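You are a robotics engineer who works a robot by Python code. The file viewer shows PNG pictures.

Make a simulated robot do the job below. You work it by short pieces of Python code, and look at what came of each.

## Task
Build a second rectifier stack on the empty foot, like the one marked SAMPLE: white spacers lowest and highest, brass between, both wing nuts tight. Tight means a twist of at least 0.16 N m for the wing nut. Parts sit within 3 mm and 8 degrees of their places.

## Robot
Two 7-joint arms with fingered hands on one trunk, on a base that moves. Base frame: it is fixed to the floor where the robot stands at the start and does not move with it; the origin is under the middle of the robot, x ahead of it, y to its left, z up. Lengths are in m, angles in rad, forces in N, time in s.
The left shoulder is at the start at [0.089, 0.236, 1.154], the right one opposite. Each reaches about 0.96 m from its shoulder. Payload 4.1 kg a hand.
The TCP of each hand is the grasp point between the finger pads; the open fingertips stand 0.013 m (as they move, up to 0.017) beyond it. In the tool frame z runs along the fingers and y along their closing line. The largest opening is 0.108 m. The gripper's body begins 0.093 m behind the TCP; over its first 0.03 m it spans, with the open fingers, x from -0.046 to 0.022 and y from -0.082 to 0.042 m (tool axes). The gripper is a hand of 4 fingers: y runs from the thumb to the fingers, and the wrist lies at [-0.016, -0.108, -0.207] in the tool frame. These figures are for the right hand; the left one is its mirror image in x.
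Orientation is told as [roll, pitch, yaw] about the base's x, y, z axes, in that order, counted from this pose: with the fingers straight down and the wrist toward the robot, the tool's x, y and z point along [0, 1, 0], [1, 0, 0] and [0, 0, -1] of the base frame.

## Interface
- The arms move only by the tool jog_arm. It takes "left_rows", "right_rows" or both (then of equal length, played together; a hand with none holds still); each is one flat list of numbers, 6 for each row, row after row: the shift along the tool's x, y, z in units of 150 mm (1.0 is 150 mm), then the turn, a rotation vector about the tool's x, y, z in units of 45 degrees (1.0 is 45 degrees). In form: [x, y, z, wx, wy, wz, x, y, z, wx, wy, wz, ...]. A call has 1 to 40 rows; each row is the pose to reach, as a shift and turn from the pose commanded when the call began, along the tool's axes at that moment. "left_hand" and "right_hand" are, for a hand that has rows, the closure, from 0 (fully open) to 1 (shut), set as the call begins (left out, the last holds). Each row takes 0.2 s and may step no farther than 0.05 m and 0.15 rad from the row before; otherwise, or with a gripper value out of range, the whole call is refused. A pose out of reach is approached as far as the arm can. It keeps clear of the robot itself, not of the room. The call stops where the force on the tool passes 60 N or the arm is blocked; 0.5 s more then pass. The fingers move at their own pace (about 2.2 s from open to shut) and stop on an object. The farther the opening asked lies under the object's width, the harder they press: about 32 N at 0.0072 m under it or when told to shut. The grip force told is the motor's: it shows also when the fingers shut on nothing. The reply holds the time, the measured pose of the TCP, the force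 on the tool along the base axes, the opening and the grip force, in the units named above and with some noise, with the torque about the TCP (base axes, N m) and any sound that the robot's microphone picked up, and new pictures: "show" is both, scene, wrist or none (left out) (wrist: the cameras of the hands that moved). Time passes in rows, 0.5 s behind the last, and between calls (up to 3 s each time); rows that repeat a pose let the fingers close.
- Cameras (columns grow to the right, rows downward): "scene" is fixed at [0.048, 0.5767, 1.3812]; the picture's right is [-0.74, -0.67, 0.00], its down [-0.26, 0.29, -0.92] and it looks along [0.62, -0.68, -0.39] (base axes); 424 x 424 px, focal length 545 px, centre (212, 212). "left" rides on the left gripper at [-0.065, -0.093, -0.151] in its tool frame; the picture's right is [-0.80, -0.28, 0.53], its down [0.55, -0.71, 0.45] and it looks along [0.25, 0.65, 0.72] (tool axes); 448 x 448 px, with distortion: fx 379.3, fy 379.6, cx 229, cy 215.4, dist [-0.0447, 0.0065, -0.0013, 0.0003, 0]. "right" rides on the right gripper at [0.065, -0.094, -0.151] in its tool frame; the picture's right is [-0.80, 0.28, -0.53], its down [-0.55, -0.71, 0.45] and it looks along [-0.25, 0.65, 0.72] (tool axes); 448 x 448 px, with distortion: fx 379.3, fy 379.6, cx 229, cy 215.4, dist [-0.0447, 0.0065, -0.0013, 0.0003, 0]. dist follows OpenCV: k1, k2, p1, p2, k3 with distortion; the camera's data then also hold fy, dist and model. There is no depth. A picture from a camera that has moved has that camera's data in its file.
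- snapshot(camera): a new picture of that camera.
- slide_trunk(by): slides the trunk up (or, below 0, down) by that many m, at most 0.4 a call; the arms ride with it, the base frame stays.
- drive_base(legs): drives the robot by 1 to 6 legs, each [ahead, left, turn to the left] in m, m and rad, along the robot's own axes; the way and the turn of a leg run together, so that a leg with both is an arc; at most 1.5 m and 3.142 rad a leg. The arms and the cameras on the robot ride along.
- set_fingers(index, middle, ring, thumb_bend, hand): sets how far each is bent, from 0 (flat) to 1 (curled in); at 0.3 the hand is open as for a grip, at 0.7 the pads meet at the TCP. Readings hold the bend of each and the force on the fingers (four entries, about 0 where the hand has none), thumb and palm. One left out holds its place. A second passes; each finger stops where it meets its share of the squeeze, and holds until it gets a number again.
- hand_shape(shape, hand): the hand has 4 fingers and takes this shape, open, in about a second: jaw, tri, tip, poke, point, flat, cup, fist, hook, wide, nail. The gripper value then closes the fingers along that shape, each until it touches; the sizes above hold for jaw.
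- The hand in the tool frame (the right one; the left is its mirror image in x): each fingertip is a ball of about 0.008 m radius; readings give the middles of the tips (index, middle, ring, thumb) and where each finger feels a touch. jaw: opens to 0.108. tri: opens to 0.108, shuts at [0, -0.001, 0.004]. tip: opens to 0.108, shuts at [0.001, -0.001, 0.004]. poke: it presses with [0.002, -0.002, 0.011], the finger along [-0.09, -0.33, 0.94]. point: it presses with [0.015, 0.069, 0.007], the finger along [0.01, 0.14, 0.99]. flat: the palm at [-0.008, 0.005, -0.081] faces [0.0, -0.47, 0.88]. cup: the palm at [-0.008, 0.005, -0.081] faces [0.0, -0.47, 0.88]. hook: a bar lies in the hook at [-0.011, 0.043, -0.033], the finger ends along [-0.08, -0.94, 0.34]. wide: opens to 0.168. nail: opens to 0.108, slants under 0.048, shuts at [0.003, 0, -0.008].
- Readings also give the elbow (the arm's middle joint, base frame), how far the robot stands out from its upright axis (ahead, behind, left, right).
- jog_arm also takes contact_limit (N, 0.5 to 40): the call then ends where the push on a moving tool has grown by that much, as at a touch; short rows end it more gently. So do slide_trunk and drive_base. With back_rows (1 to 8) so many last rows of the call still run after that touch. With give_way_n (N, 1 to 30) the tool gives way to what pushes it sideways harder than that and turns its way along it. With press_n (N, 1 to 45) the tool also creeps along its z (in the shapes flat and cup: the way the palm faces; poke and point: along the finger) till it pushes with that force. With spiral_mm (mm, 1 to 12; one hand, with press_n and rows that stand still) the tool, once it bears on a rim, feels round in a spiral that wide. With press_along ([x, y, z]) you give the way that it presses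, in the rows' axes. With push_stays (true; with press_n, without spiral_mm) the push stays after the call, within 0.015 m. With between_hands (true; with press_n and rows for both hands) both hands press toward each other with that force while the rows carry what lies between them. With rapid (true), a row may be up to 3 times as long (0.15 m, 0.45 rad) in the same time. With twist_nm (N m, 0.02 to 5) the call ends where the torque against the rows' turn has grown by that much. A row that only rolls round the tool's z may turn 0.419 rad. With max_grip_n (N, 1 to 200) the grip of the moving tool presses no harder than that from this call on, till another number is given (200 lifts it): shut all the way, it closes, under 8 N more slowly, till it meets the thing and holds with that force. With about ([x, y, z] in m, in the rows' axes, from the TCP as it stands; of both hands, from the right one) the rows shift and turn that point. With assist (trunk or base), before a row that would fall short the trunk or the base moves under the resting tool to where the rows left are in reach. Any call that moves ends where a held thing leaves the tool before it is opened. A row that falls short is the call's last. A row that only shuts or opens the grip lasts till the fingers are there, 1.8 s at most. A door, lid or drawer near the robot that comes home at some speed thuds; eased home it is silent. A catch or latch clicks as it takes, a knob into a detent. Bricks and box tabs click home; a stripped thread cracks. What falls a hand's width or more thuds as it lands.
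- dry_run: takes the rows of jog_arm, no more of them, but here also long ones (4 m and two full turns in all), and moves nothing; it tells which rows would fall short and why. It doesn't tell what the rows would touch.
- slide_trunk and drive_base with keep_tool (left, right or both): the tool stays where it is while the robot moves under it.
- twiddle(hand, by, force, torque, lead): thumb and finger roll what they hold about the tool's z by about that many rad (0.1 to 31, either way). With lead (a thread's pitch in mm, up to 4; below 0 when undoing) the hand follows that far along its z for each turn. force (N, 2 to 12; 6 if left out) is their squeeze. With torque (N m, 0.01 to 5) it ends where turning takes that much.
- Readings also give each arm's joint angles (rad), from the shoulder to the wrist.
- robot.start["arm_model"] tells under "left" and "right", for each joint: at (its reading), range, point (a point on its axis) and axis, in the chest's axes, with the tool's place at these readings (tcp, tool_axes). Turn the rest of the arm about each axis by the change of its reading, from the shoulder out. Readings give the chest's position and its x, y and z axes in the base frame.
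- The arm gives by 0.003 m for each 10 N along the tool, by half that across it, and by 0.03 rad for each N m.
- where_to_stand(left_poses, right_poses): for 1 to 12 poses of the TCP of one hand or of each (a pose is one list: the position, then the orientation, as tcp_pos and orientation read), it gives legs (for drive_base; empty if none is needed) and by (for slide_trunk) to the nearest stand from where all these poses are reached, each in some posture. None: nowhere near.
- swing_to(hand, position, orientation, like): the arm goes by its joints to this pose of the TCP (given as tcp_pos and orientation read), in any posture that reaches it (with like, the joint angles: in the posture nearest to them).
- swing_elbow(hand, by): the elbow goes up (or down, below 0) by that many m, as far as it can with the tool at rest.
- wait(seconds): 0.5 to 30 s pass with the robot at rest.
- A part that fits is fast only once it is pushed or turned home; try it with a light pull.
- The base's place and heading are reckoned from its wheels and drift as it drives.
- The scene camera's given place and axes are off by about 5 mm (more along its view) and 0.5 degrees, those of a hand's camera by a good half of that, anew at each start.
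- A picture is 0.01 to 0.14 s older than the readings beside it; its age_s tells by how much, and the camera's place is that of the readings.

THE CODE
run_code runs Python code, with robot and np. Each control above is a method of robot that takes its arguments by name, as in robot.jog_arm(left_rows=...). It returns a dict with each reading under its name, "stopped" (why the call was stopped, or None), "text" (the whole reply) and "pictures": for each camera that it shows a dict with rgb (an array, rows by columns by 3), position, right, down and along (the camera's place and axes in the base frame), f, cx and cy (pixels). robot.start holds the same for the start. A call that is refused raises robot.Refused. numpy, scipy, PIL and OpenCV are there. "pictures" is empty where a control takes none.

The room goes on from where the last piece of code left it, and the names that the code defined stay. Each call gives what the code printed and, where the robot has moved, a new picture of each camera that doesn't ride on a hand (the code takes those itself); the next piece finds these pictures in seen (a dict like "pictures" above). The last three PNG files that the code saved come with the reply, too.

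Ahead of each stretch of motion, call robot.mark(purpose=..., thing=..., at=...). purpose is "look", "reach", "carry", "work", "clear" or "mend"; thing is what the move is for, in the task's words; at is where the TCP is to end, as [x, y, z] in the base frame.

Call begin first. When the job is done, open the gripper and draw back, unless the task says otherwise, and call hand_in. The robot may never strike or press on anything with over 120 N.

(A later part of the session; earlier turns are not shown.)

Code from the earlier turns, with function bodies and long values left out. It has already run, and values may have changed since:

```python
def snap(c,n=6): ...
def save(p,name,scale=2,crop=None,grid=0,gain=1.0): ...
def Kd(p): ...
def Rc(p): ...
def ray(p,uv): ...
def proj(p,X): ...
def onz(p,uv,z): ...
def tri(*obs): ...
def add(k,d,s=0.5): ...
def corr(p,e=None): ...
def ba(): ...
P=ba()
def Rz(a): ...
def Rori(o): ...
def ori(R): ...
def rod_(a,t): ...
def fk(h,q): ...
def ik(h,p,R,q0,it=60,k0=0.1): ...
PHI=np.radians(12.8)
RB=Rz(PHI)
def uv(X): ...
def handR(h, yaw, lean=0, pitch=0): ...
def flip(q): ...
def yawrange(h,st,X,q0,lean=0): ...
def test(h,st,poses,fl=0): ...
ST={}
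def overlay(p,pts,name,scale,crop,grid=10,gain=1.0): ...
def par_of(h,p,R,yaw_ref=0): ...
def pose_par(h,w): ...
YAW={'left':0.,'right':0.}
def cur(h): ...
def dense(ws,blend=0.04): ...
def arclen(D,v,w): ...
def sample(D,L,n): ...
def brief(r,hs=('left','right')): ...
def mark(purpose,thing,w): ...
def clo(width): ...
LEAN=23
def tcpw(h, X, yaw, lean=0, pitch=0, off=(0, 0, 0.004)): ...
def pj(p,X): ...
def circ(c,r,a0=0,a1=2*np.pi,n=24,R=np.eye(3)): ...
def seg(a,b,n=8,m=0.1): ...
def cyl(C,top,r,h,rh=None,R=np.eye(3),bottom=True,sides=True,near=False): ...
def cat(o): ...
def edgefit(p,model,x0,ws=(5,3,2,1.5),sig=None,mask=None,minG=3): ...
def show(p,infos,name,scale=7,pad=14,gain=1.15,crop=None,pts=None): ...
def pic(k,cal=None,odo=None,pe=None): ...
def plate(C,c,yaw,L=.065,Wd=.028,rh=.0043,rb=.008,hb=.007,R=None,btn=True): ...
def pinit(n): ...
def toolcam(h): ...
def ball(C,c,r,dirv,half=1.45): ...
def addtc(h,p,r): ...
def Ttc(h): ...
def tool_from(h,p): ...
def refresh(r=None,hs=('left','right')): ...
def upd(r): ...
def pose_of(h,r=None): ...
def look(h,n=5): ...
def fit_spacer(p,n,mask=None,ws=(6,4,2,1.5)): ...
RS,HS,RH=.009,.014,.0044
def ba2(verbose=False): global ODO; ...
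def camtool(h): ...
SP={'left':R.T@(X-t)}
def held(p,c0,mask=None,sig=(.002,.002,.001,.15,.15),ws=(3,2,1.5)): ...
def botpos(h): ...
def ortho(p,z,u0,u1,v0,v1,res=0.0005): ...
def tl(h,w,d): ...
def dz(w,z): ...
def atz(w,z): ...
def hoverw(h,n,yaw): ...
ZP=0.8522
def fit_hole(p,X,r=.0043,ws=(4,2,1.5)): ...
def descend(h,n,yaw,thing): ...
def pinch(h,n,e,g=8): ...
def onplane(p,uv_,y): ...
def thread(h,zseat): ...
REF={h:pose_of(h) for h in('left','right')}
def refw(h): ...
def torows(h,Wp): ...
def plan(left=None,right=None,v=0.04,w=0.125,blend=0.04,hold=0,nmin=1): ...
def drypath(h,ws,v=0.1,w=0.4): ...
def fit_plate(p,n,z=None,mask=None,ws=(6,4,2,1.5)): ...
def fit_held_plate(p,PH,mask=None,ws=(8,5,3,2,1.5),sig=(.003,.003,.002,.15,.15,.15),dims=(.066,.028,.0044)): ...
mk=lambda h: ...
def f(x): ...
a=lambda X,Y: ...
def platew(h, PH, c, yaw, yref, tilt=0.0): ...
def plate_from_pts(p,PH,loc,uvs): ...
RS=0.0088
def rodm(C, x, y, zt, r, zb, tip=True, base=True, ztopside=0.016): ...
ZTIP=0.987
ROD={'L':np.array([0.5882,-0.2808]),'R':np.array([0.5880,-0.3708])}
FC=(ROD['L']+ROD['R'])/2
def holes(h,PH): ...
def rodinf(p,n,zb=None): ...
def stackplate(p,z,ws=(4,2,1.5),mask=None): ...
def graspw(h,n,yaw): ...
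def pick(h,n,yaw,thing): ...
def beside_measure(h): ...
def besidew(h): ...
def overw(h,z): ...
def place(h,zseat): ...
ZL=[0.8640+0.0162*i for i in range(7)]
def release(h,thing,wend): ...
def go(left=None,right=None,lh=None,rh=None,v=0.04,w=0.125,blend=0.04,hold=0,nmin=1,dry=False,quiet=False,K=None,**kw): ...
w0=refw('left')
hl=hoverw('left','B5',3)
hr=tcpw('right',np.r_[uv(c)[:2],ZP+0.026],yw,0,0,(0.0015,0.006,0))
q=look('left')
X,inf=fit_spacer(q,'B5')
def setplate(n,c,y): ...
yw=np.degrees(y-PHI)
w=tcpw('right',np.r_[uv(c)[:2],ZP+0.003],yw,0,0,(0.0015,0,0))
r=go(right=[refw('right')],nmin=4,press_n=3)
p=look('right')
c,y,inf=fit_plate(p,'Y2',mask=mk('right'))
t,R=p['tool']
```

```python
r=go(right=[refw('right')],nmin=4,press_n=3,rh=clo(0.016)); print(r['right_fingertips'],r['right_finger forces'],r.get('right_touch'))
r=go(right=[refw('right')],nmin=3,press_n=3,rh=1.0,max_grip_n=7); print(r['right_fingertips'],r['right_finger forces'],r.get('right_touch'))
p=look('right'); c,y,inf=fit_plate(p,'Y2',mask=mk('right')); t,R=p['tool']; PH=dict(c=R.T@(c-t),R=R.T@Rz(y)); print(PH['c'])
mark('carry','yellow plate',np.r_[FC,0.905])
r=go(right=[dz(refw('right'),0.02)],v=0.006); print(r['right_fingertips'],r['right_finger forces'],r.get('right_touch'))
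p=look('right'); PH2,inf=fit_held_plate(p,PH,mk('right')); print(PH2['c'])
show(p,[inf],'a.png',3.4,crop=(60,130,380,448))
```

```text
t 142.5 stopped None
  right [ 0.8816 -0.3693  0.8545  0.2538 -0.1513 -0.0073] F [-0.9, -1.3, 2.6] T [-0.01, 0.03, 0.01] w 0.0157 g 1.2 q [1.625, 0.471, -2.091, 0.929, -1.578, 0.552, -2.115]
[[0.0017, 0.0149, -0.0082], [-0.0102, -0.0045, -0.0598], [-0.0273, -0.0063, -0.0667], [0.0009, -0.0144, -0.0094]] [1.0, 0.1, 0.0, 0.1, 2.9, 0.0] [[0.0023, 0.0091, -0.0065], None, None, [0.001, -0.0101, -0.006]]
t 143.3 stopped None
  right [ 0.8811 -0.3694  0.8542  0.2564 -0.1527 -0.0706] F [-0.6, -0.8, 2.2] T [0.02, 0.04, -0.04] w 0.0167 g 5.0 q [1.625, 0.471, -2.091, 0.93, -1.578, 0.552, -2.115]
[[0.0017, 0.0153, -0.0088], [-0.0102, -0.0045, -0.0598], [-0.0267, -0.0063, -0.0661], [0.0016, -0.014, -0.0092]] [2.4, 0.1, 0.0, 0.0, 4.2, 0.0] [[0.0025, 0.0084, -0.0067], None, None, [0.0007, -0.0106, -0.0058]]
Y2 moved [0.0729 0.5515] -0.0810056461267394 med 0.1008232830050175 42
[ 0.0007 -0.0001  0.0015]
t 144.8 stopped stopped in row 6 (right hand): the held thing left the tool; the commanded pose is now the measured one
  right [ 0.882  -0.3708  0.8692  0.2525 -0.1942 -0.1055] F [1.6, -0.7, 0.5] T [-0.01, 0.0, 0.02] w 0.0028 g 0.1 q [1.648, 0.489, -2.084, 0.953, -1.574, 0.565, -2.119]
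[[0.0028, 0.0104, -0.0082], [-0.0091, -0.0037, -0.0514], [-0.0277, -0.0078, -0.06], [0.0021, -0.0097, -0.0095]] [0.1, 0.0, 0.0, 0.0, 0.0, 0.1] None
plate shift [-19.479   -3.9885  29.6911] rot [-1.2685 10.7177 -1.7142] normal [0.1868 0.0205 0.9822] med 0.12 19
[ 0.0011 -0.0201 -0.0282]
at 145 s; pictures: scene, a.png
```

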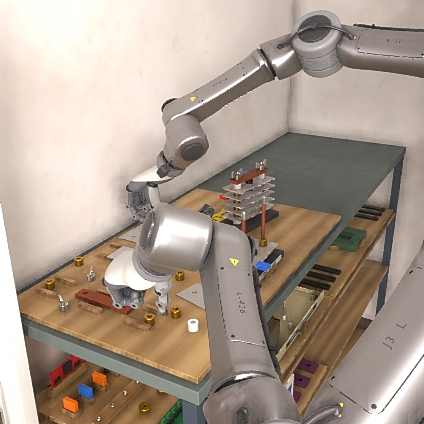

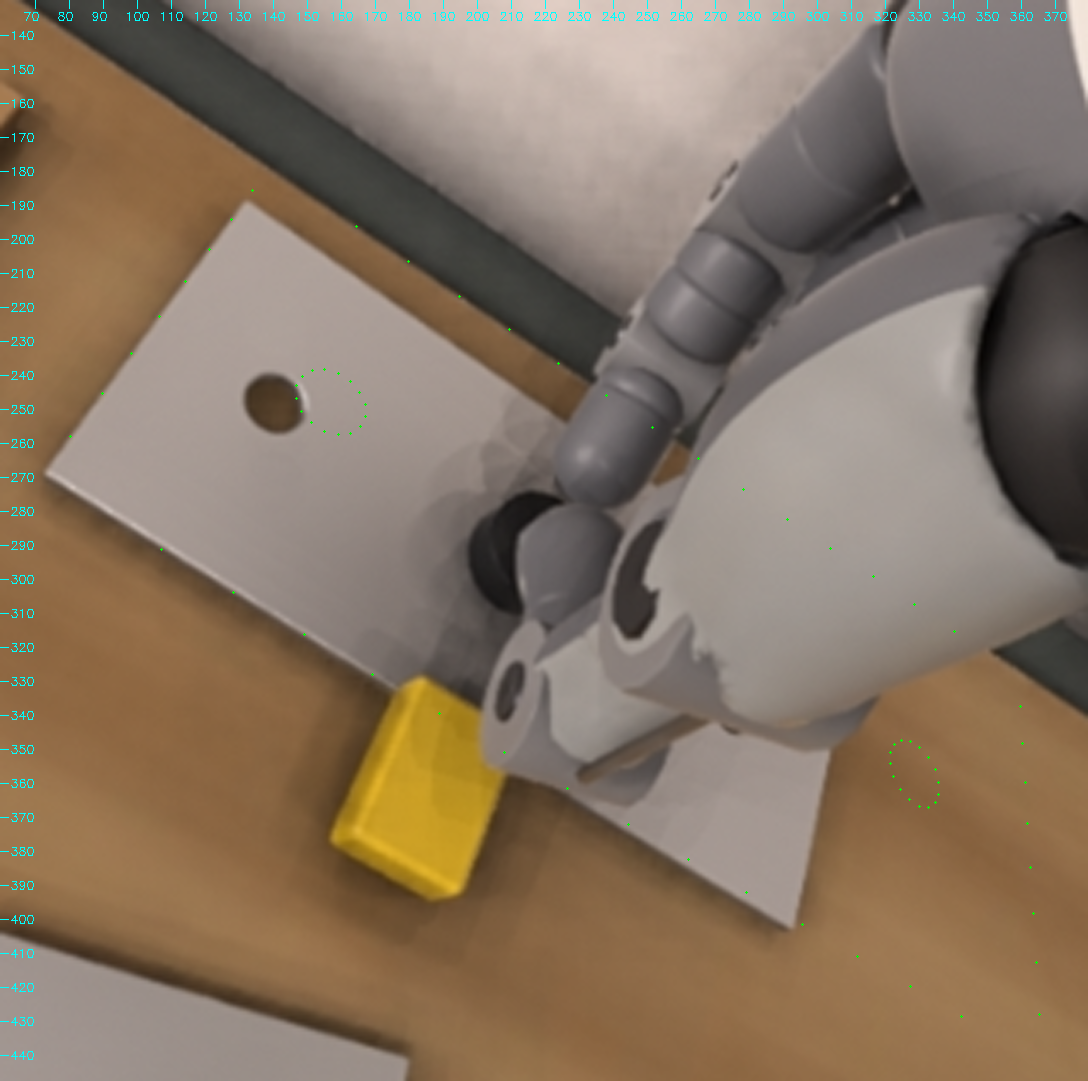

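```python
p=look('right'); c,y,inf=fit_plate(p,'Y2',mask=mk('right')); setplate('Y2',c,y); yw=np.degrees(y-PHI)
w=tcpw('right',np.r_[uv(c)[:2],0.8578],yw,0,0,(0.002,0.0003,0))
mark('mend','yellow plate',w)
r=go(right=[dz(w,0.010),w],rh=clo(0.021),v=0.004,blend=0.003,hold=1); print(r['right_fingertips'],r['right_finger forces'],r.get('right_touch'))
r=go(right=[refw('right')],nmin=1,hold=7,rh=1.0,max_grip_n=9); print(r['right_fingertips'],r['right_finger forces'],r.get('right_touch'))
p=look('right'); c,y,inf=fit_plate(p,'Y2',mask=mk('right')); t,R=p['tool']; PH=dict(c=R.T@(c-t),R=R.T@Rz(y)); print(PH['c'])
show(p,[inf],'a.png',6,crop=(150,210,310,400))
```

```text
Y2 moved [2.3301 0.0184] -1.8907990816452374 med 0.31509988286197466 62
t 146.8 stopped None
  right [ 0.8831 -0.3711  0.8566 -1.493   0.0694  0.1407] F [0.4, -0.5, 0.9] T [-0.02, 0.02, 0.02] w 0.0195 g 0.1 q [1.634, 0.468, -2.098, 0.934, -1.595, 0.565, -2.065]
[[0.0021, 0.019, -0.007], [-0.0091, -0.0037, -0.0514], [-0.0277, -0.0078, -0.06], [-0.0007, -0.0189, -0.0096]] [0.0, 0.0, 0.0, 0.0, 1.3, 0.0] [None, None, None, [0.0005, -0.0254, -0.0014]]
t 149.2 stopped None
  right [ 0.8821 -0.3699  0.8571 -1.5057  0.0374  0.296 ] F [-0.2, 0.7, 2.7] T [0.01, -0.04, 0.02] w 0.011 g 4.9 q [1.635, 0.469, -2.098, 0.937, -1.597, 0.564, -2.061]
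[[0.0016, 0.0114, -0.0093], [-0.009, -0.0038, -0.0585], [-0.0271, -0.0066, -0.0667], [0.0008, -0.0139, -0.009]] [5.2, 0.0, 0.0, 0.0, 3.7, 0.0] [[0.0025, 0.0097, -0.0025], None, None, [-0.0006, -0.0088, -0.0022]]
Y2 moved [-2.2394  1.5374] -0.05882093355352653 med 0.26259402049695324 52
[ 0.0022 -0.001   0.0044]
at 149 s; pictures: scene, a.png
```

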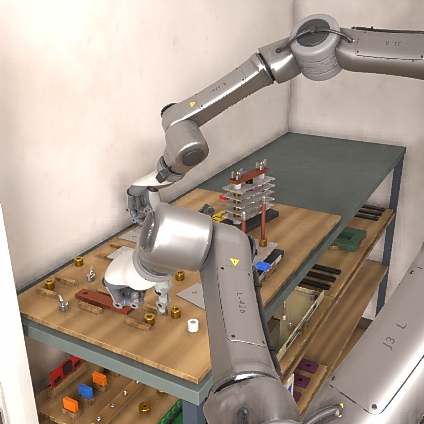

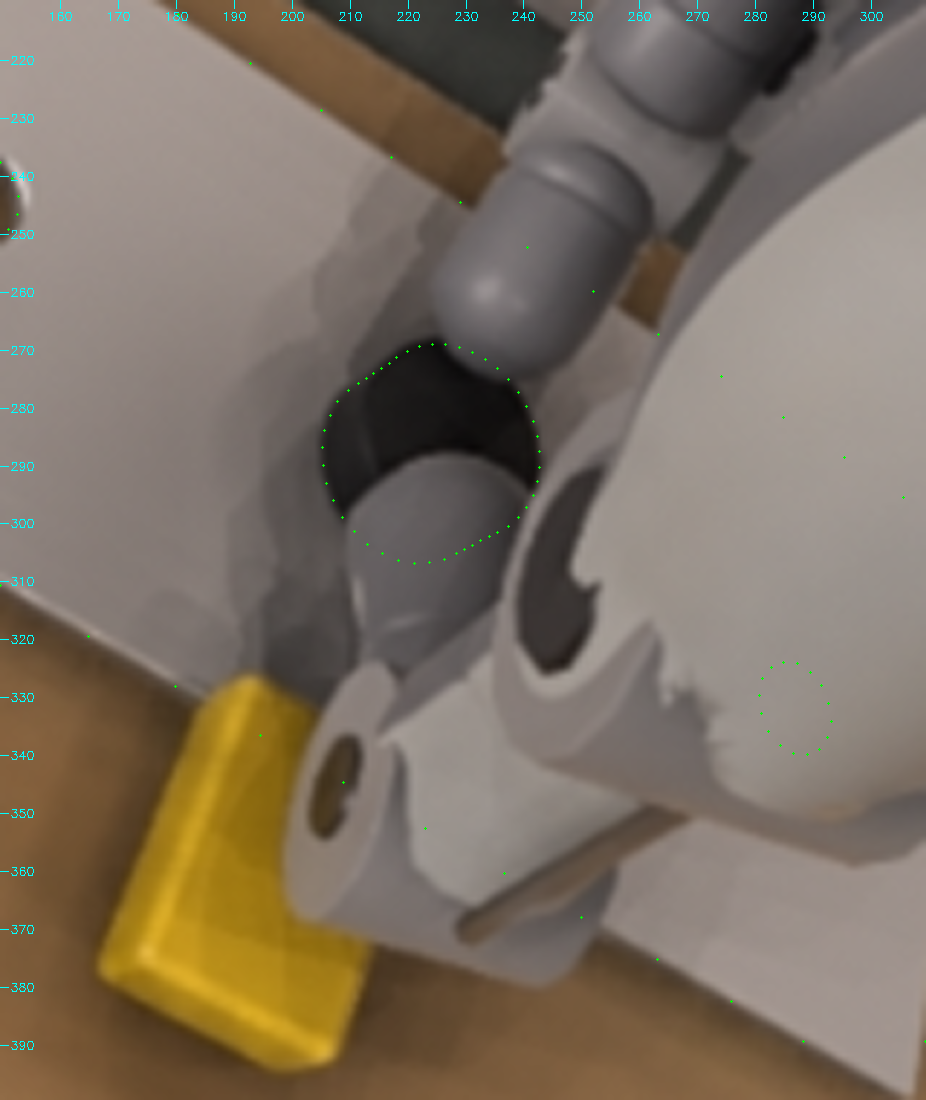

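```python
mark('carry','yellow plate',np.r_[FC,0.905])
r=go(right=[dz(refw('right'),0.013)],v=0.002); print(r['right_fingertips'],r['right_finger forces'],r.get('right_touch'))
p=look('right'); PH2,inf=fit_held_plate(p,dict(c=PH['c']+[0,0,.002],R=PH['R']),mk('right'),ws=(6,4,2,1.5)); t,R=p['tool']; print(PH2['c'],(t+R@PH2['c'])[2])
show(p,[inf],'a.png',3.4,crop=(60,130,380,448))
```

```text
t 151.5 stopped None
  right [ 0.8815 -0.3715  0.8686 -1.5093  0.1028  0.1765] F [0.3, 0.6, -0.4] T [0.02, 0.0, 0.0] w 0.0101 g 3.8 q [1.656, 0.485, -2.096, 0.962, -1.595, 0.576, -2.061]
[[0.0025, 0.0125, -0.007], [-0.0091, -0.0041, -0.059], [-0.0267, -0.0049, -0.0679], [0.0007, -0.0134, -0.0092]] [2.8, 0.0, 0.0, 0.0, 2.7, 0.0] [[0.0001, 0.009, -0.0004], None, None, [0.0018, -0.0077, -0.0011]]
plate shift [ 1.3572  0.2139 -0.5236] rot [-8.2005 -0.5794 -4.0969] normal [0.0013 0.1418 0.9899] med 0.08 41
[0.0021 0.0004 0.0069] 0.8616771828065277
at 152 s; pictures: scene, a.png
```

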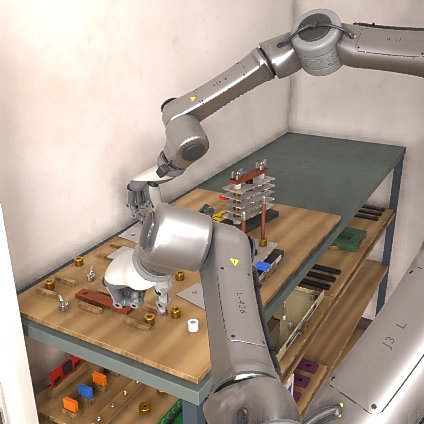

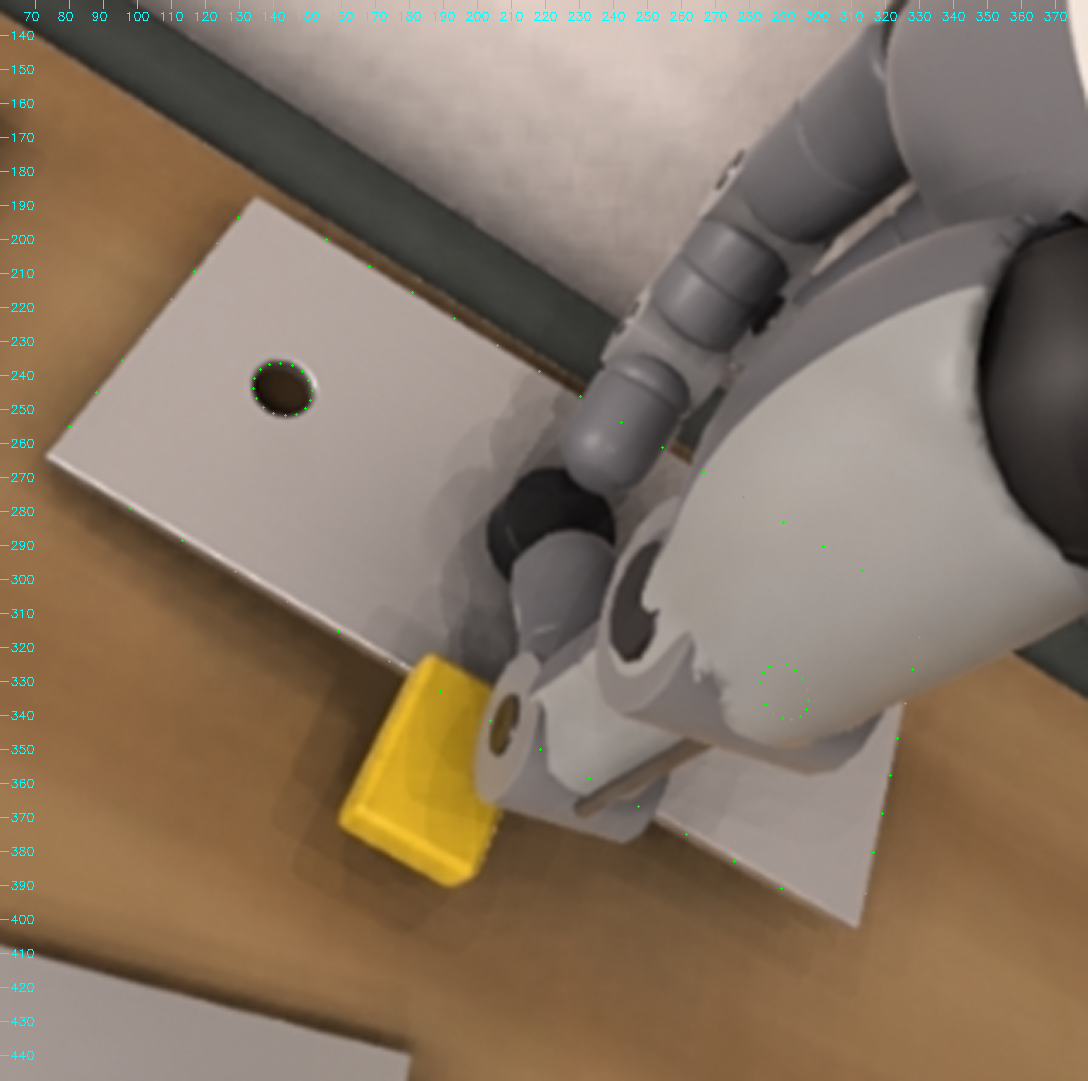

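```python
print(ST['right_bend'])
r=upd(robot.set_fingers(ring=0.72,hand='right')); brief(r,['right']); print(r['right_bend'],r['right_shape'],r['right_fingertips'],r['right_finger forces'],r.get('right_touch'))
p=look('right'); PH3,inf=fit_held_plate(p,PH2,mk('right'),ws=(8,5,3,2,1.5)); t,R=p['tool']; print(PH3['c'],(t+R@PH3['c'])[2])
show(p,[inf],'a.png',3.4,crop=(60,130,380,448))
```

```text
[0.72, 0.98, 1.0, 0.3]
t 152.4 stopped None
  right [ 0.8816 -0.3717  0.8685 -1.5221  0.1018  0.1689] F [0.8, -0.5, -1.1] T [-0.01, 0.04, -0.01] w 0.0112 g 2.8 q [1.656, 0.485, -2.094, 0.962, -1.595, 0.576, -2.061]
[0.72, 0.98, 0.96, 0.3] fingers [[0.0035, 0.0134, -0.0069], [-0.0091, -0.0041, -0.059], [-0.0289, -0.0071, -0.0623], [0.0007, -0.0134, -0.0092]] [2.9, 0.0, 0.0, 0.0, 2.7, 0.0] [[0.0012, 0.0094, 0.0002], None, None, [0.0017, -0.0081, -0.0011]]
plate shift [-0.306   0.272  -0.2875] rot [0.6195 1.8951 1.4143] normal [0.0334 0.1281 0.9912] med 0.1 42
[0.0024 0.0001 0.0072] 0.8612896217888242
at 152 s; pictures: scene, a.png
```

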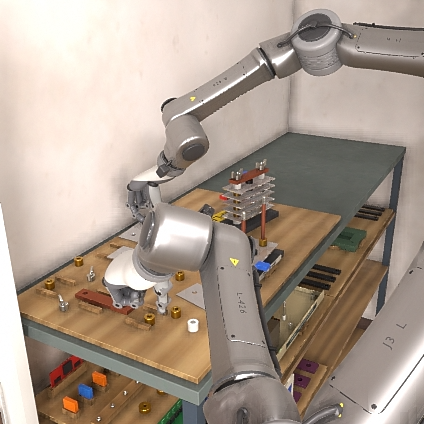

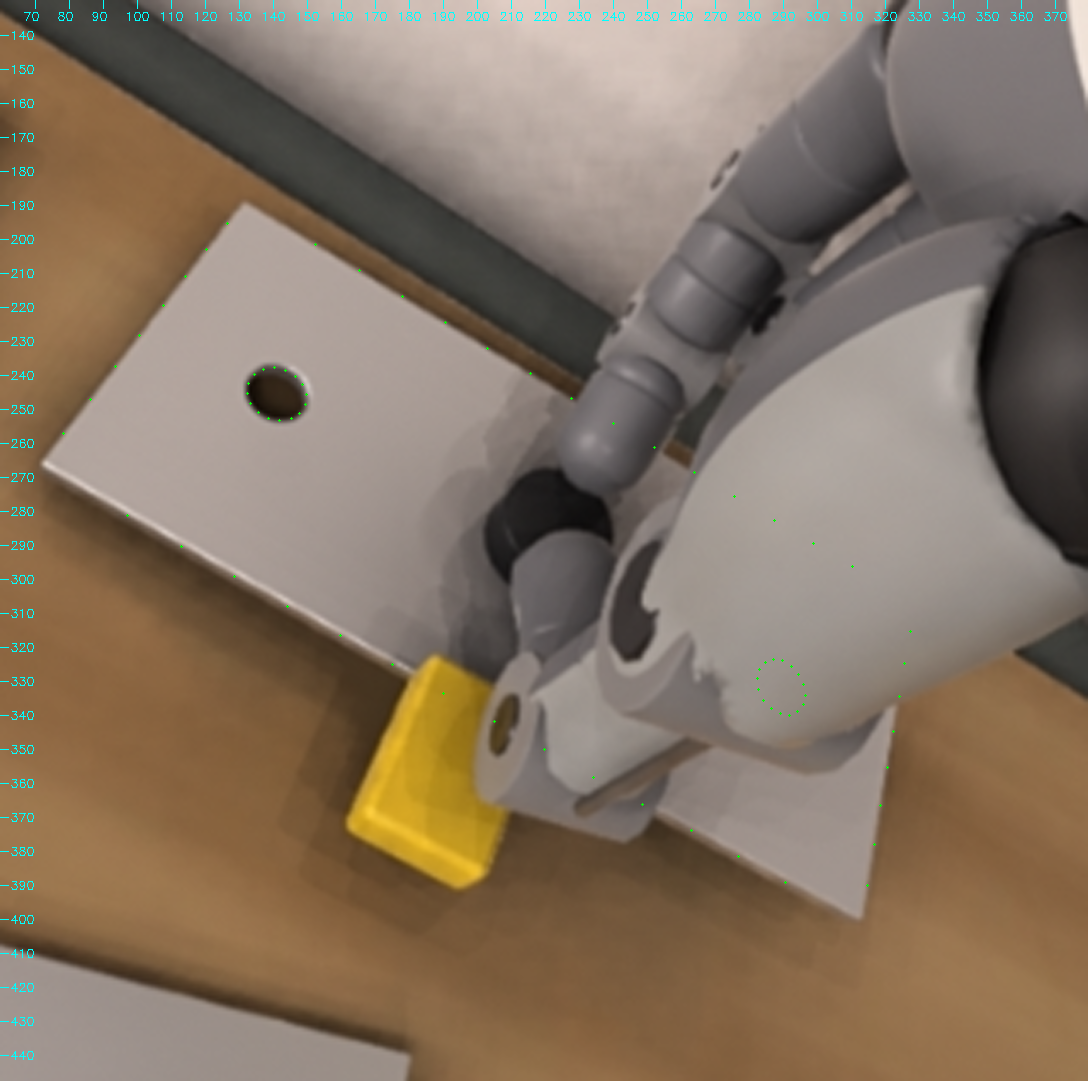

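```python
print(r['text'][:300])
r=upd(robot.wait(seconds=1.0)); print(r['time'],r['right_bend'],r['right_shape'],r['right_fingertips'],r['right_finger forces'],r.get('right_touch'))
p=look('right'); PH3,inf=fit_held_plate(p,PH3,mk('right'),ws=(8,5,3,2,1.5)); t,R=p['tool']; print(PH3['c'],(t+R@PH3['c'])[2])
show(p,[inf],'a.png',3.4,crop=(60,130,380,448))
```

```text
time: 152.4
left_tcp_pos: [0.6398, 0.089, 0.9005]
left_orientation: [-0.402, -0.004, 0.275]
left_force: [-0.6, -0.2, 0.2]
left_mean force: [0.13, 0.16, -0.17]
left_torque: [-0.04, 0.03, -0.02]
left_width: 0.0267
left_finger_force: 0.0
left_shape: tip
left_bend: [0.6, 0.93, 0.95, 0.61]
left_finger fo
153.4 [0.72, 0.98, 0.96, 0.3] fingers [[0.0035, 0.0134, -0.0069], [-0.0091, -0.0041, -0.059], [-0.0301, -0.0058, -0.0607], [0.0007, -0.0134, -0.0092]] [3.0, 0.1, 0.0, 0.0, 2.7, 0.1] [[0.0007, 0.0092, 0.0009], None, None, [0.0019, -0.0081, -0.001]]
plate shift [-0.0114  0.0143 -0.0102] rot [-0.0001  0.0056 -0.0126] normal [0.0335 0.1282 0.9912] med 0.09 42
[0.0024 0.0001 0.0072] 0.8612930812345385
at 153 s; pictures: scene, a.png
```

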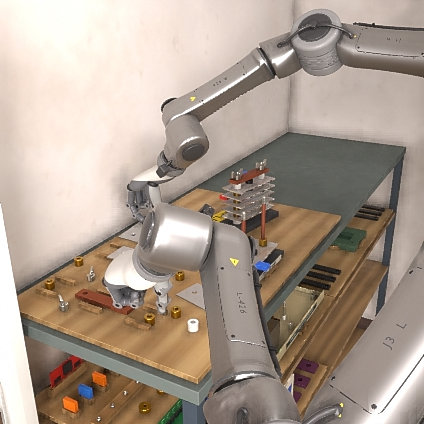

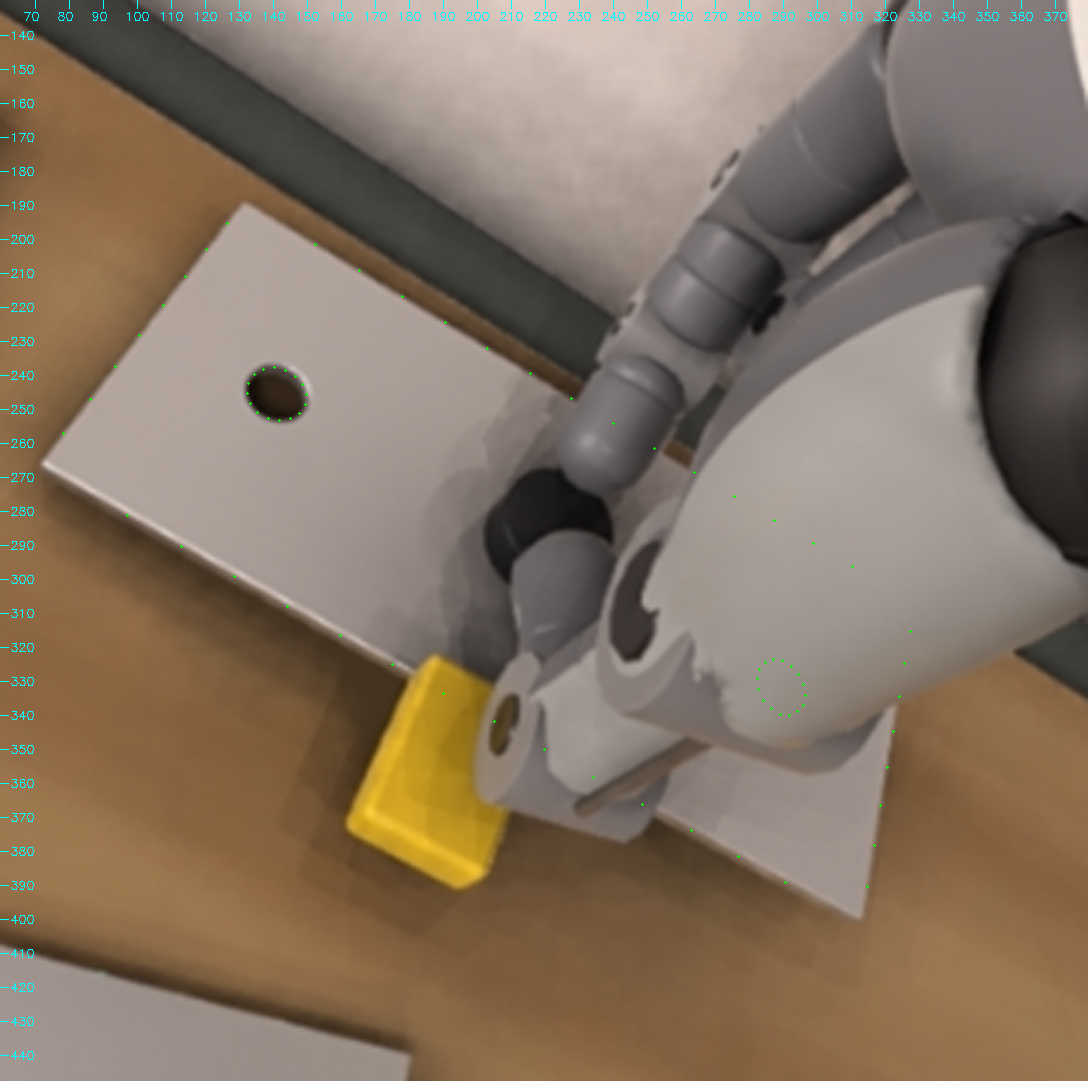

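```python
r=upd(robot.set_fingers(ring=0.72,hand='right')); print(r['time'],r['stopped'],r['right_bend'],r['right_shape'],r['right_fingertips'],r['right_finger forces'],r.get('right_touch'))
print([l for l in r['text'].split('\n') if not l.startswith(('left','right','chest','robot','trunk','stands'))])
p=look('right'); PH3,inf=fit_held_plate(p,PH3,mk('right'),ws=(8,5,3,2,1.5)); t,R=p['tool']; print(PH3['c'],(t+R@PH3['c'])[2])
show(p,[inf],'a.png',3.4,crop=(60,130,380,448))
```

```text
154.4 None [0.72, 0.98, 0.91, 0.3] fingers [[0.0035, 0.0134, -0.0069], [-0.0091, -0.0041, -0.059], [-0.0288, -0.0062, -0.0546], [0.0007, -0.0134, -0.0092]] [2.9, 0.0, 0.1, 0.0, 2.7, 0.0] [[0.0009, 0.009, 0.0014], None, None, [0.0015, -0.0076, -0.001]]
['time: 154.4']
plate shift [-0.0017  0.0111 -0.013 ] rot [ 0.041  -0.0289 -0.0042] normal [0.033  0.1275 0.9913] med 0.08 42
[0.0024 0.0001 0.0072] 0.8612883914149476
at 154 s; pictures: scene, a.png
```

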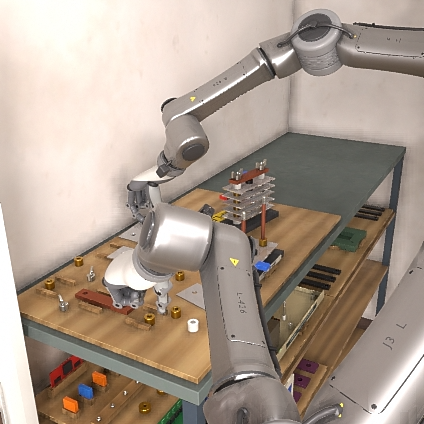

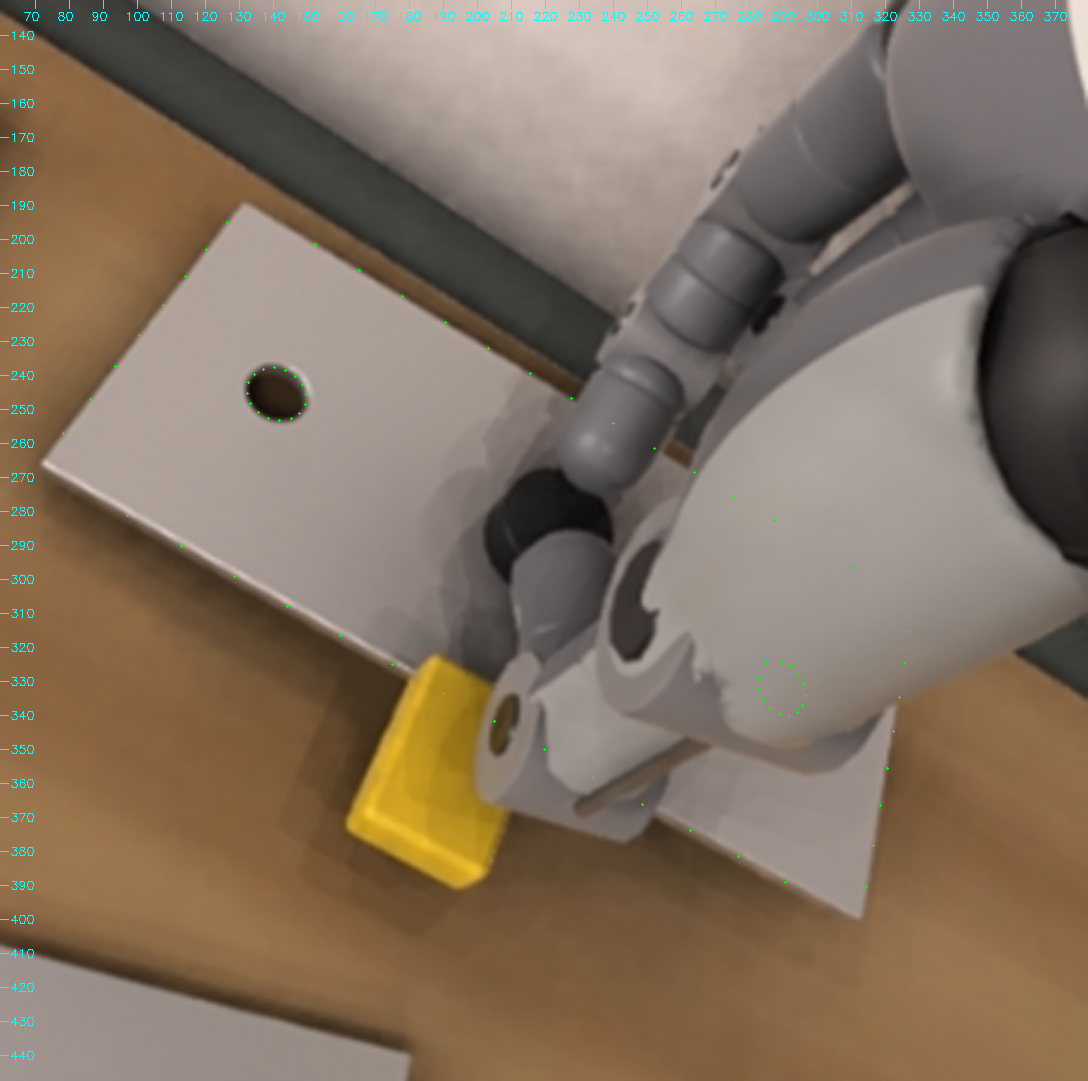

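```python
for i in range(6):
    r=upd(robot.set_fingers(ring=0.64,hand='right')); print(r['time'],r['stopped'],r['right_bend'],r['right_fingertips'][2],r['right_finger forces'],r.get('right_touch'))
    if r['right_fingertips'][2][2]>-0.012 or r['right_finger forces'][0]<1: break
p=look('right'); PH3,inf=fit_held_plate(p,PH3,mk('right'),ws=(8,5,3,2,1.5)); t,R=p['tool']; print(PH3['c'],(t+R@PH3['c'])[2])
show(p,[inf],'a.png',3.4,crop=(60,130,380,448))
```

```text
155.4 None [0.72, 0.98, 0.87, 0.3] [-0.0293, -0.0039, -0.0468] [2.9, 0.0, 0.0, 0.0, 2.6, 0.0] [[0.0008, 0.0091, 0.0007], None, None, [0.0014, -0.0076, -0.0009]]
156.3 None [0.72, 0.98, 0.84, 0.3] [-0.0287, -0.0014, -0.0393] [2.9, 0.1, 0.0, 0.0, 2.7, 0.0] [[0.0008, 0.0092, 0.0012], None, None, [0.0013, -0.0083, -0.0014]]
157.2 None [0.72, 0.98, 0.82, 0.3] [-0.0294, -0.0009, -0.0348] [2.9, 0.0, 0.1, 0.0, 2.7, 0.1] [[0.0007, 0.0087, 0.0009], None, None, [0.0015, -0.0078, -0.0008]]
158.1 None [0.72, 0.98, 0.8, 0.3] [-0.0293, -0.0005, -0.0312] [2.9, 0.0, 0.1, 0.0, 2.7, 0.0] [[0.0003, 0.0098, 0.0004], None, None, [0.0014, -0.0079, -0.0004]]
159.0 None [0.72, 0.98, 0.79, 0.3] [-0.0278, -0.0004, -0.0262] [3.0, 0.0, 0.0, 0.0, 2.7, 0.0] [[0.0012, 0.0093, 0.0006], None, None, [0.0025, -0.0073, -0.0009]]
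159.9 None [0.72, 0.98, 0.77, 0.3] [-0.0293, 0.0013, -0.0212] [2.9, 0.0, 0.0, 0.1, 2.7, 0.0] [[0.0014, 0.0092, 0.0003], None, None, [0.0024, -0.0076, -0.0011]]
plate shift [ 0.0708  0.1089 -0.1207] rot [-0.0088  0.0044  0.0058] normal [0.0332 0.1278 0.9912] med 0.07 41
[0.0025 0.0002 0.0073] 0.8612197840377241
at 160 s; pictures: scene, a.png
```

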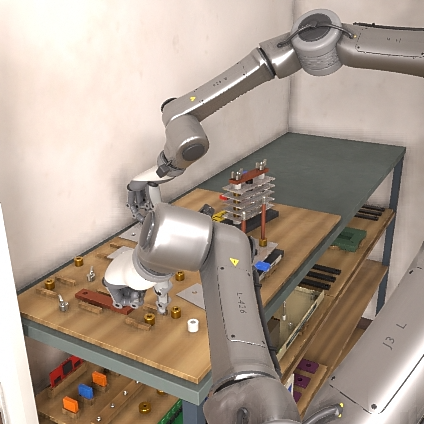

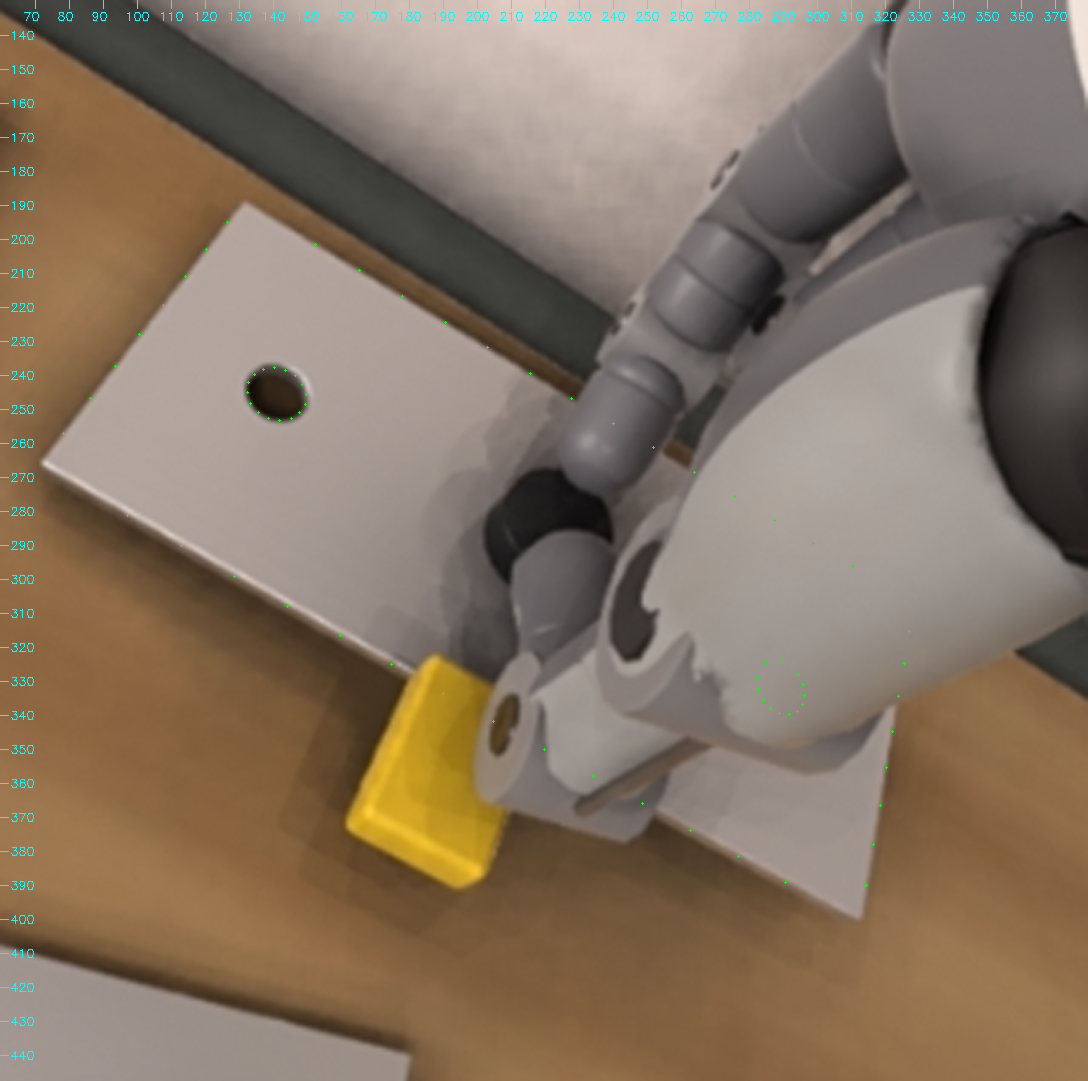

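```python
for i in range(7):
    r=upd(robot.set_fingers(ring=0.64,hand='right')); print(r['time'],r['right_bend'],r['right_fingertips'][2],r['right_finger forces'])
    if r['right_fingertips'][2][2]>-0.010:
        p=look('right'); PH3,inf=fit_held_plate(p,PH3,mk('right'),ws=(8,5,3,2,1.5)); t,R=p['tool']; nz=uv(R@PH3['R'][:,2]); print(PH3['c'],(t+R@PH3['c'])[2])
        if nz[1]<0.05: break
    if r['right_fingertips'][2][2]>-0.001 or r['right_finger forces'][0]<1: break
print(r.get('right_touch'))
show(p,[inf],'a.png',3.4,crop=(60,130,380,448))
```

```text
160.8 [0.72, 0.98, 0.75, 0.3] [-0.0292, 0.0035, -0.0158] [3.0, 0.0, 0.0, 0.0, 2.7, 0.0]
161.7 [0.72, 0.98, 0.74, 0.3] [-0.0288, 0.0049, -0.0115] [2.8, 0.0, 0.0, 0.0, 2.7, 0.0]
162.6 [0.72, 0.98, 0.72, 0.3] [-0.0274, 0.0079, -0.0072] [2.8, 0.1, 0.0, 0.0, 2.7, 0.0]
plate shift [-0.0136  0.0374  0.0127] rot [ 0.0059 -0.0028 -0.0219] normal [0.0332 0.1278 0.9912] med 0.08 41
[0.0026 0.0002 0.0073] 0.8612369807619131
163.5 [0.72, 0.98, 0.7, 0.3] [-0.0269, 0.012, -0.0032] [2.8, 0.0, 0.1, 0.1, 2.7, 0.1]
plate shift [-0.1878  0.6679  0.0654] rot [ 3.9226 -0.1249 -1.2586] normal [0.0249 0.0601 0.9979] med 0.09 42
[0.0033 0.0001 0.0072] 0.8613029586409898
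164.4 [0.72, 0.98, 0.66, 0.3] [-0.0266, 0.015, -0.0013] [2.8, 0.0, 0.2, 0.0, 2.8, 0.0]
plate shift [-0.2096  0.477   0.0999] rot [ 3.388   0.4208 -0.3102] normal [0.026  0.0006 0.9997] med 0.1 42
[0.0038 0.     0.0071] 0.8614033855459657
[[0.0026, 0.0092, 0.0015], None, None, [0.002, -0.0077, -0.0007]]
at 164 s; pictures: scene, a.png
```

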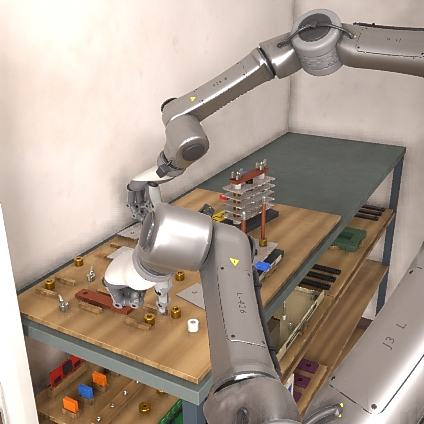

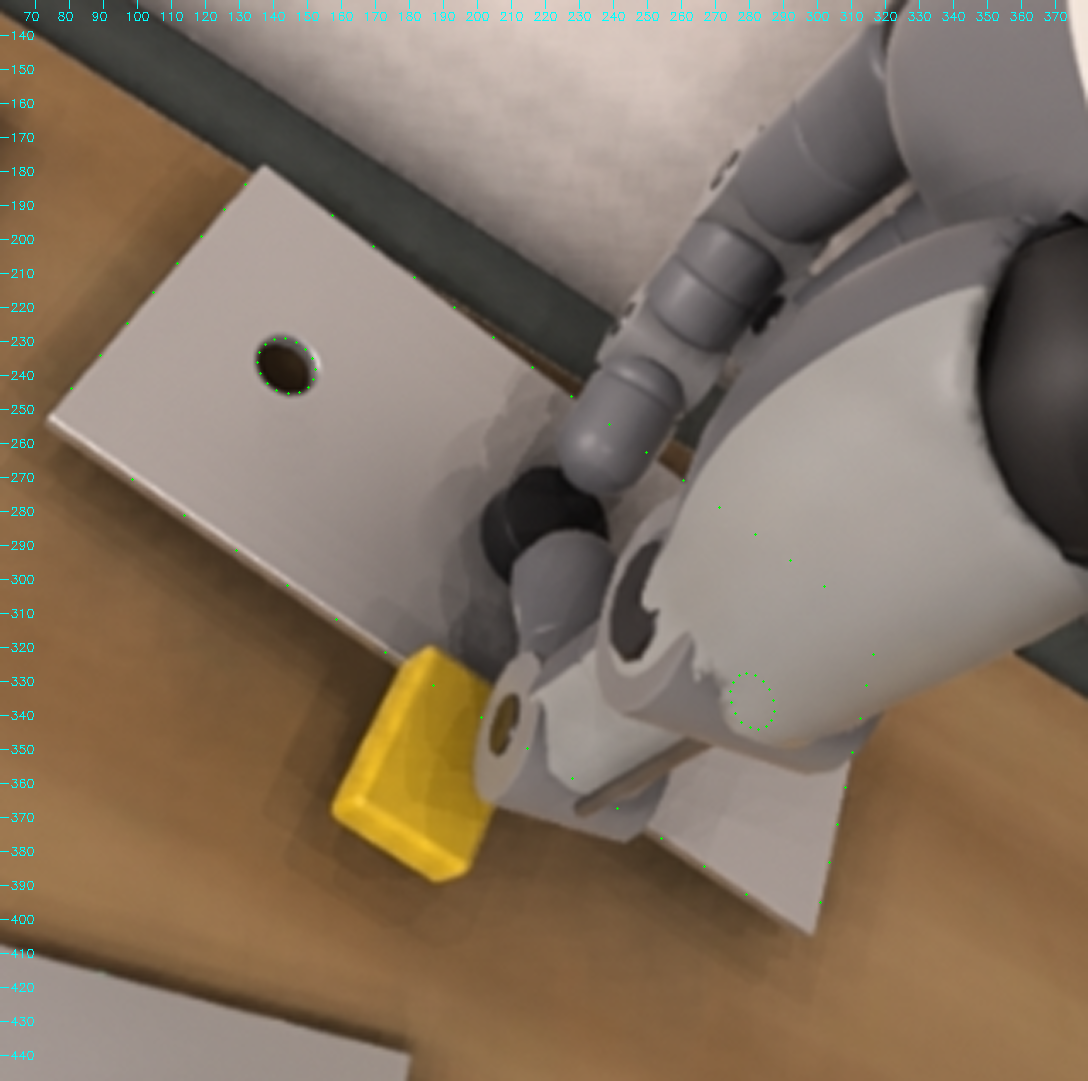

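```python
PH=PH3; t,R=pose_of('right'); print(np.degrees(np.arctan2(*(R@PH['R'][:,0])[[1,0]])-PHI))
wh=platew('right',PH,np.r_[FC+[0.045,0],ZTIP+0.014],180,0); print(wh)
def pyaw(h,PH): t,R=pose_of(h); a=R@PH['R'][:,0]; return np.degrees(np.arctan2(a[1],a[0])-PHI)
PYAW=0
wh=platew('right',PH,np.r_[FC+[0.045,0],ZTIP+0.014],PYAW,0); print(wh)
w0=refw('right')
r=go(right=[w0+[-0.01,0,0.03,0,0,0],np.r_[0.71,-0.338,wh[2]+.002,wh[3:]],wh],v=0.016,blend=0.05,hold=1); print(r['right_finger forces'],r.get('right_touch'))
p=look('right'); PH6,inf=fit_held_plate(p,PH,mk('right'),ws=(6,3,2,1.5)); print(PH6['c'],holes('right',PH6))
def rodoff(p,n,zb=None):
    xr,inf2=edgefit(p,lambda x:rodm(p['position'],x[0],x[1],ZTIP,.0038,zb or ZTIP-.05,base=False),(RB@np.r_[ROD[n],0])[:2],ws=(3,2,1.5)); d=uv(np.r_[xr,0])[:2]-ROD[n]; print('rod',n,'seen off by',(d*1000).round(1),'med',round(inf2['med'],2)); inf2['col']=(0,255,255); return d,inf2
d,inf2=rodoff(p,'L')
show(p,[inf,inf2],'a.png',3,crop=(20,130,380,448))
```

```text
-6.204470811039453
[   0.633    -0.322     1.0081 -175.3325    0.1591    1.6498]
[ 0.6332 -0.3296  1.0081  4.6675  0.1591  1.6498]
t 169.2 stopped None
  right [ 0.633  -0.3286  1.008   4.7022  0.0536  1.5953] F [-0.4, 0.6, -1.0] T [-0.01, 0.04, 0.04] w 0.0109 g 3.1 q [2.157, 0.691, -2.084, 2.016, -2.007, 0.848, -1.234]
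[2.6, 0.1, 0.0, 0.2, 2.7, 0.0] [[0.0021, 0.009, 0.0008], None, None, [0.0021, -0.0076, -0.001]]
plate shift [ 0.0789  0.274  -0.1215] rot [ 0.0441  0.1361 -0.2414] normal [0.0032 0.0011 1.    ] med 0.15 38
[0.004  0.0002 0.0073] [array([45. ,  1.2, 13.7]), array([44.9,  1.2, 13.8])]
rod L seen off by [0.5 0.3] med 0.16
at 169 s; pictures: scene, a.png
```

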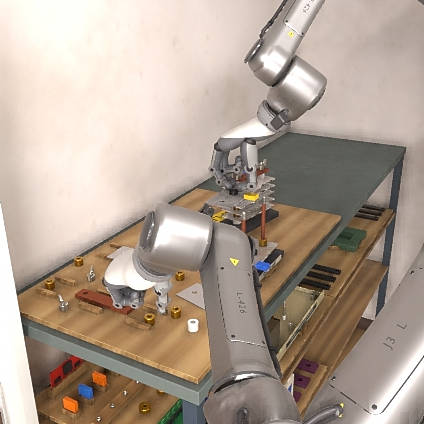

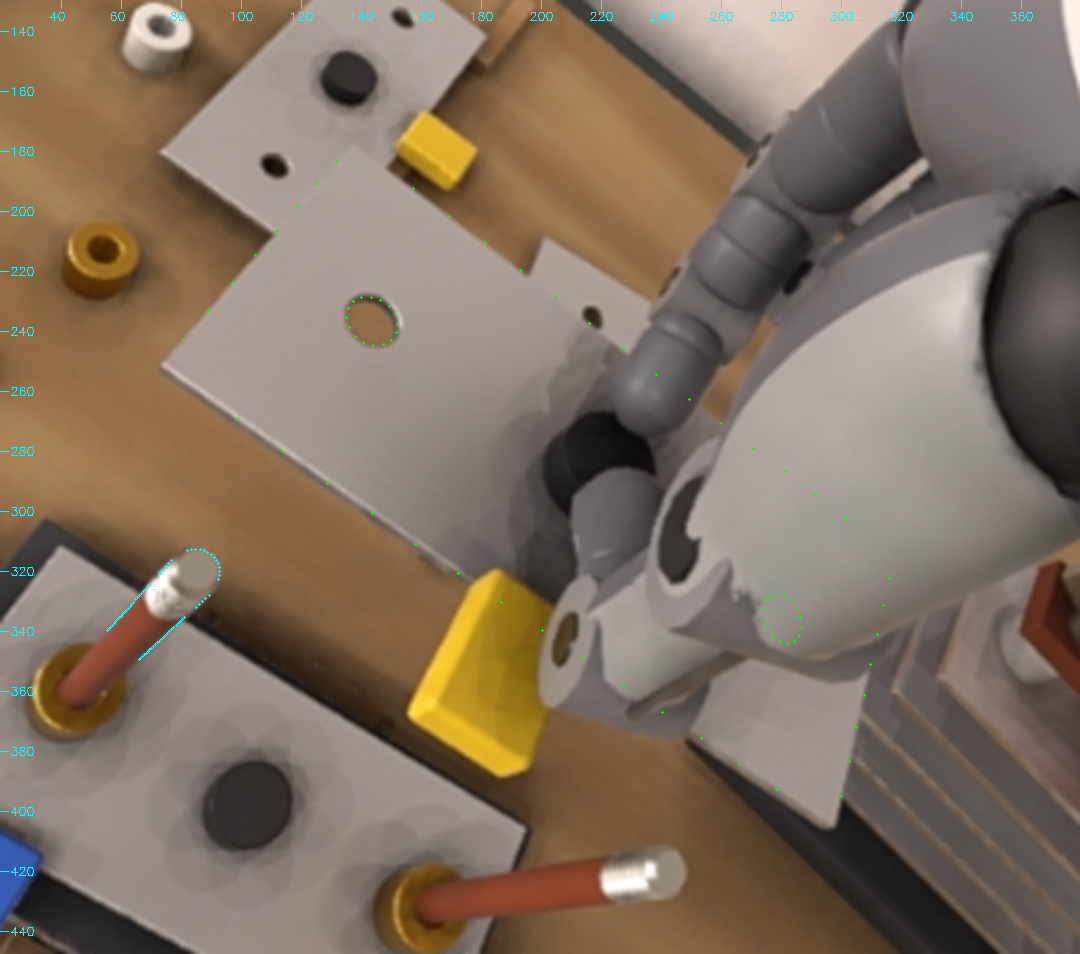

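```python
d2,_=rodoff(p,'R',ZTIP-.07); PH=PH6; dd=0.6*(d+d2)/2
w=platew('right',PH,np.r_[FC+dd,ZTIP+0.006],PYAW,0)
r=go(right=[w+[0.008,0,0.005,0,0,0],w],v=0.01,blend=0.008,hold=1); print(r['right_finger forces'])
p=look('right'); PH6,inf=fit_held_plate(p,PH,mk('right'),ws=(4,2,1.5)); print(PH6['c'],holes('right',PH6))
show(p,[inf,rodinf(p,'L',.9),rodinf(p,'R',.9)],'a.png',4,crop=(20,160,290,440))
```

```text
rod R seen off by [ 1.4 -0.1] med 0.11
t 171.0 stopped None
  right [ 0.5874 -0.3306  0.9997  4.5674  0.3174  1.8852] F [0.4, -0.5, -0.8] T [0.01, 0.01, -0.02] w 0.0109 g 2.8 q [2.159, 0.674, -2.053, 2.157, -2.091, 0.941, -1.065]
[2.8, 0.0, 0.0, 0.0, 2.6, 0.0]
plate shift [ 0.0874  0.0423 -0.2331] rot [-0.4142 -0.0238 -0.3127] normal [-0.0019  0.0034  1.    ] med 0.11 42
[0.004  0.0003 0.0075] [array([-0. , -0.7,  5.1]), array([-0.9, -0.7,  5.4])]
at 171 s; pictures: scene, a.png
```

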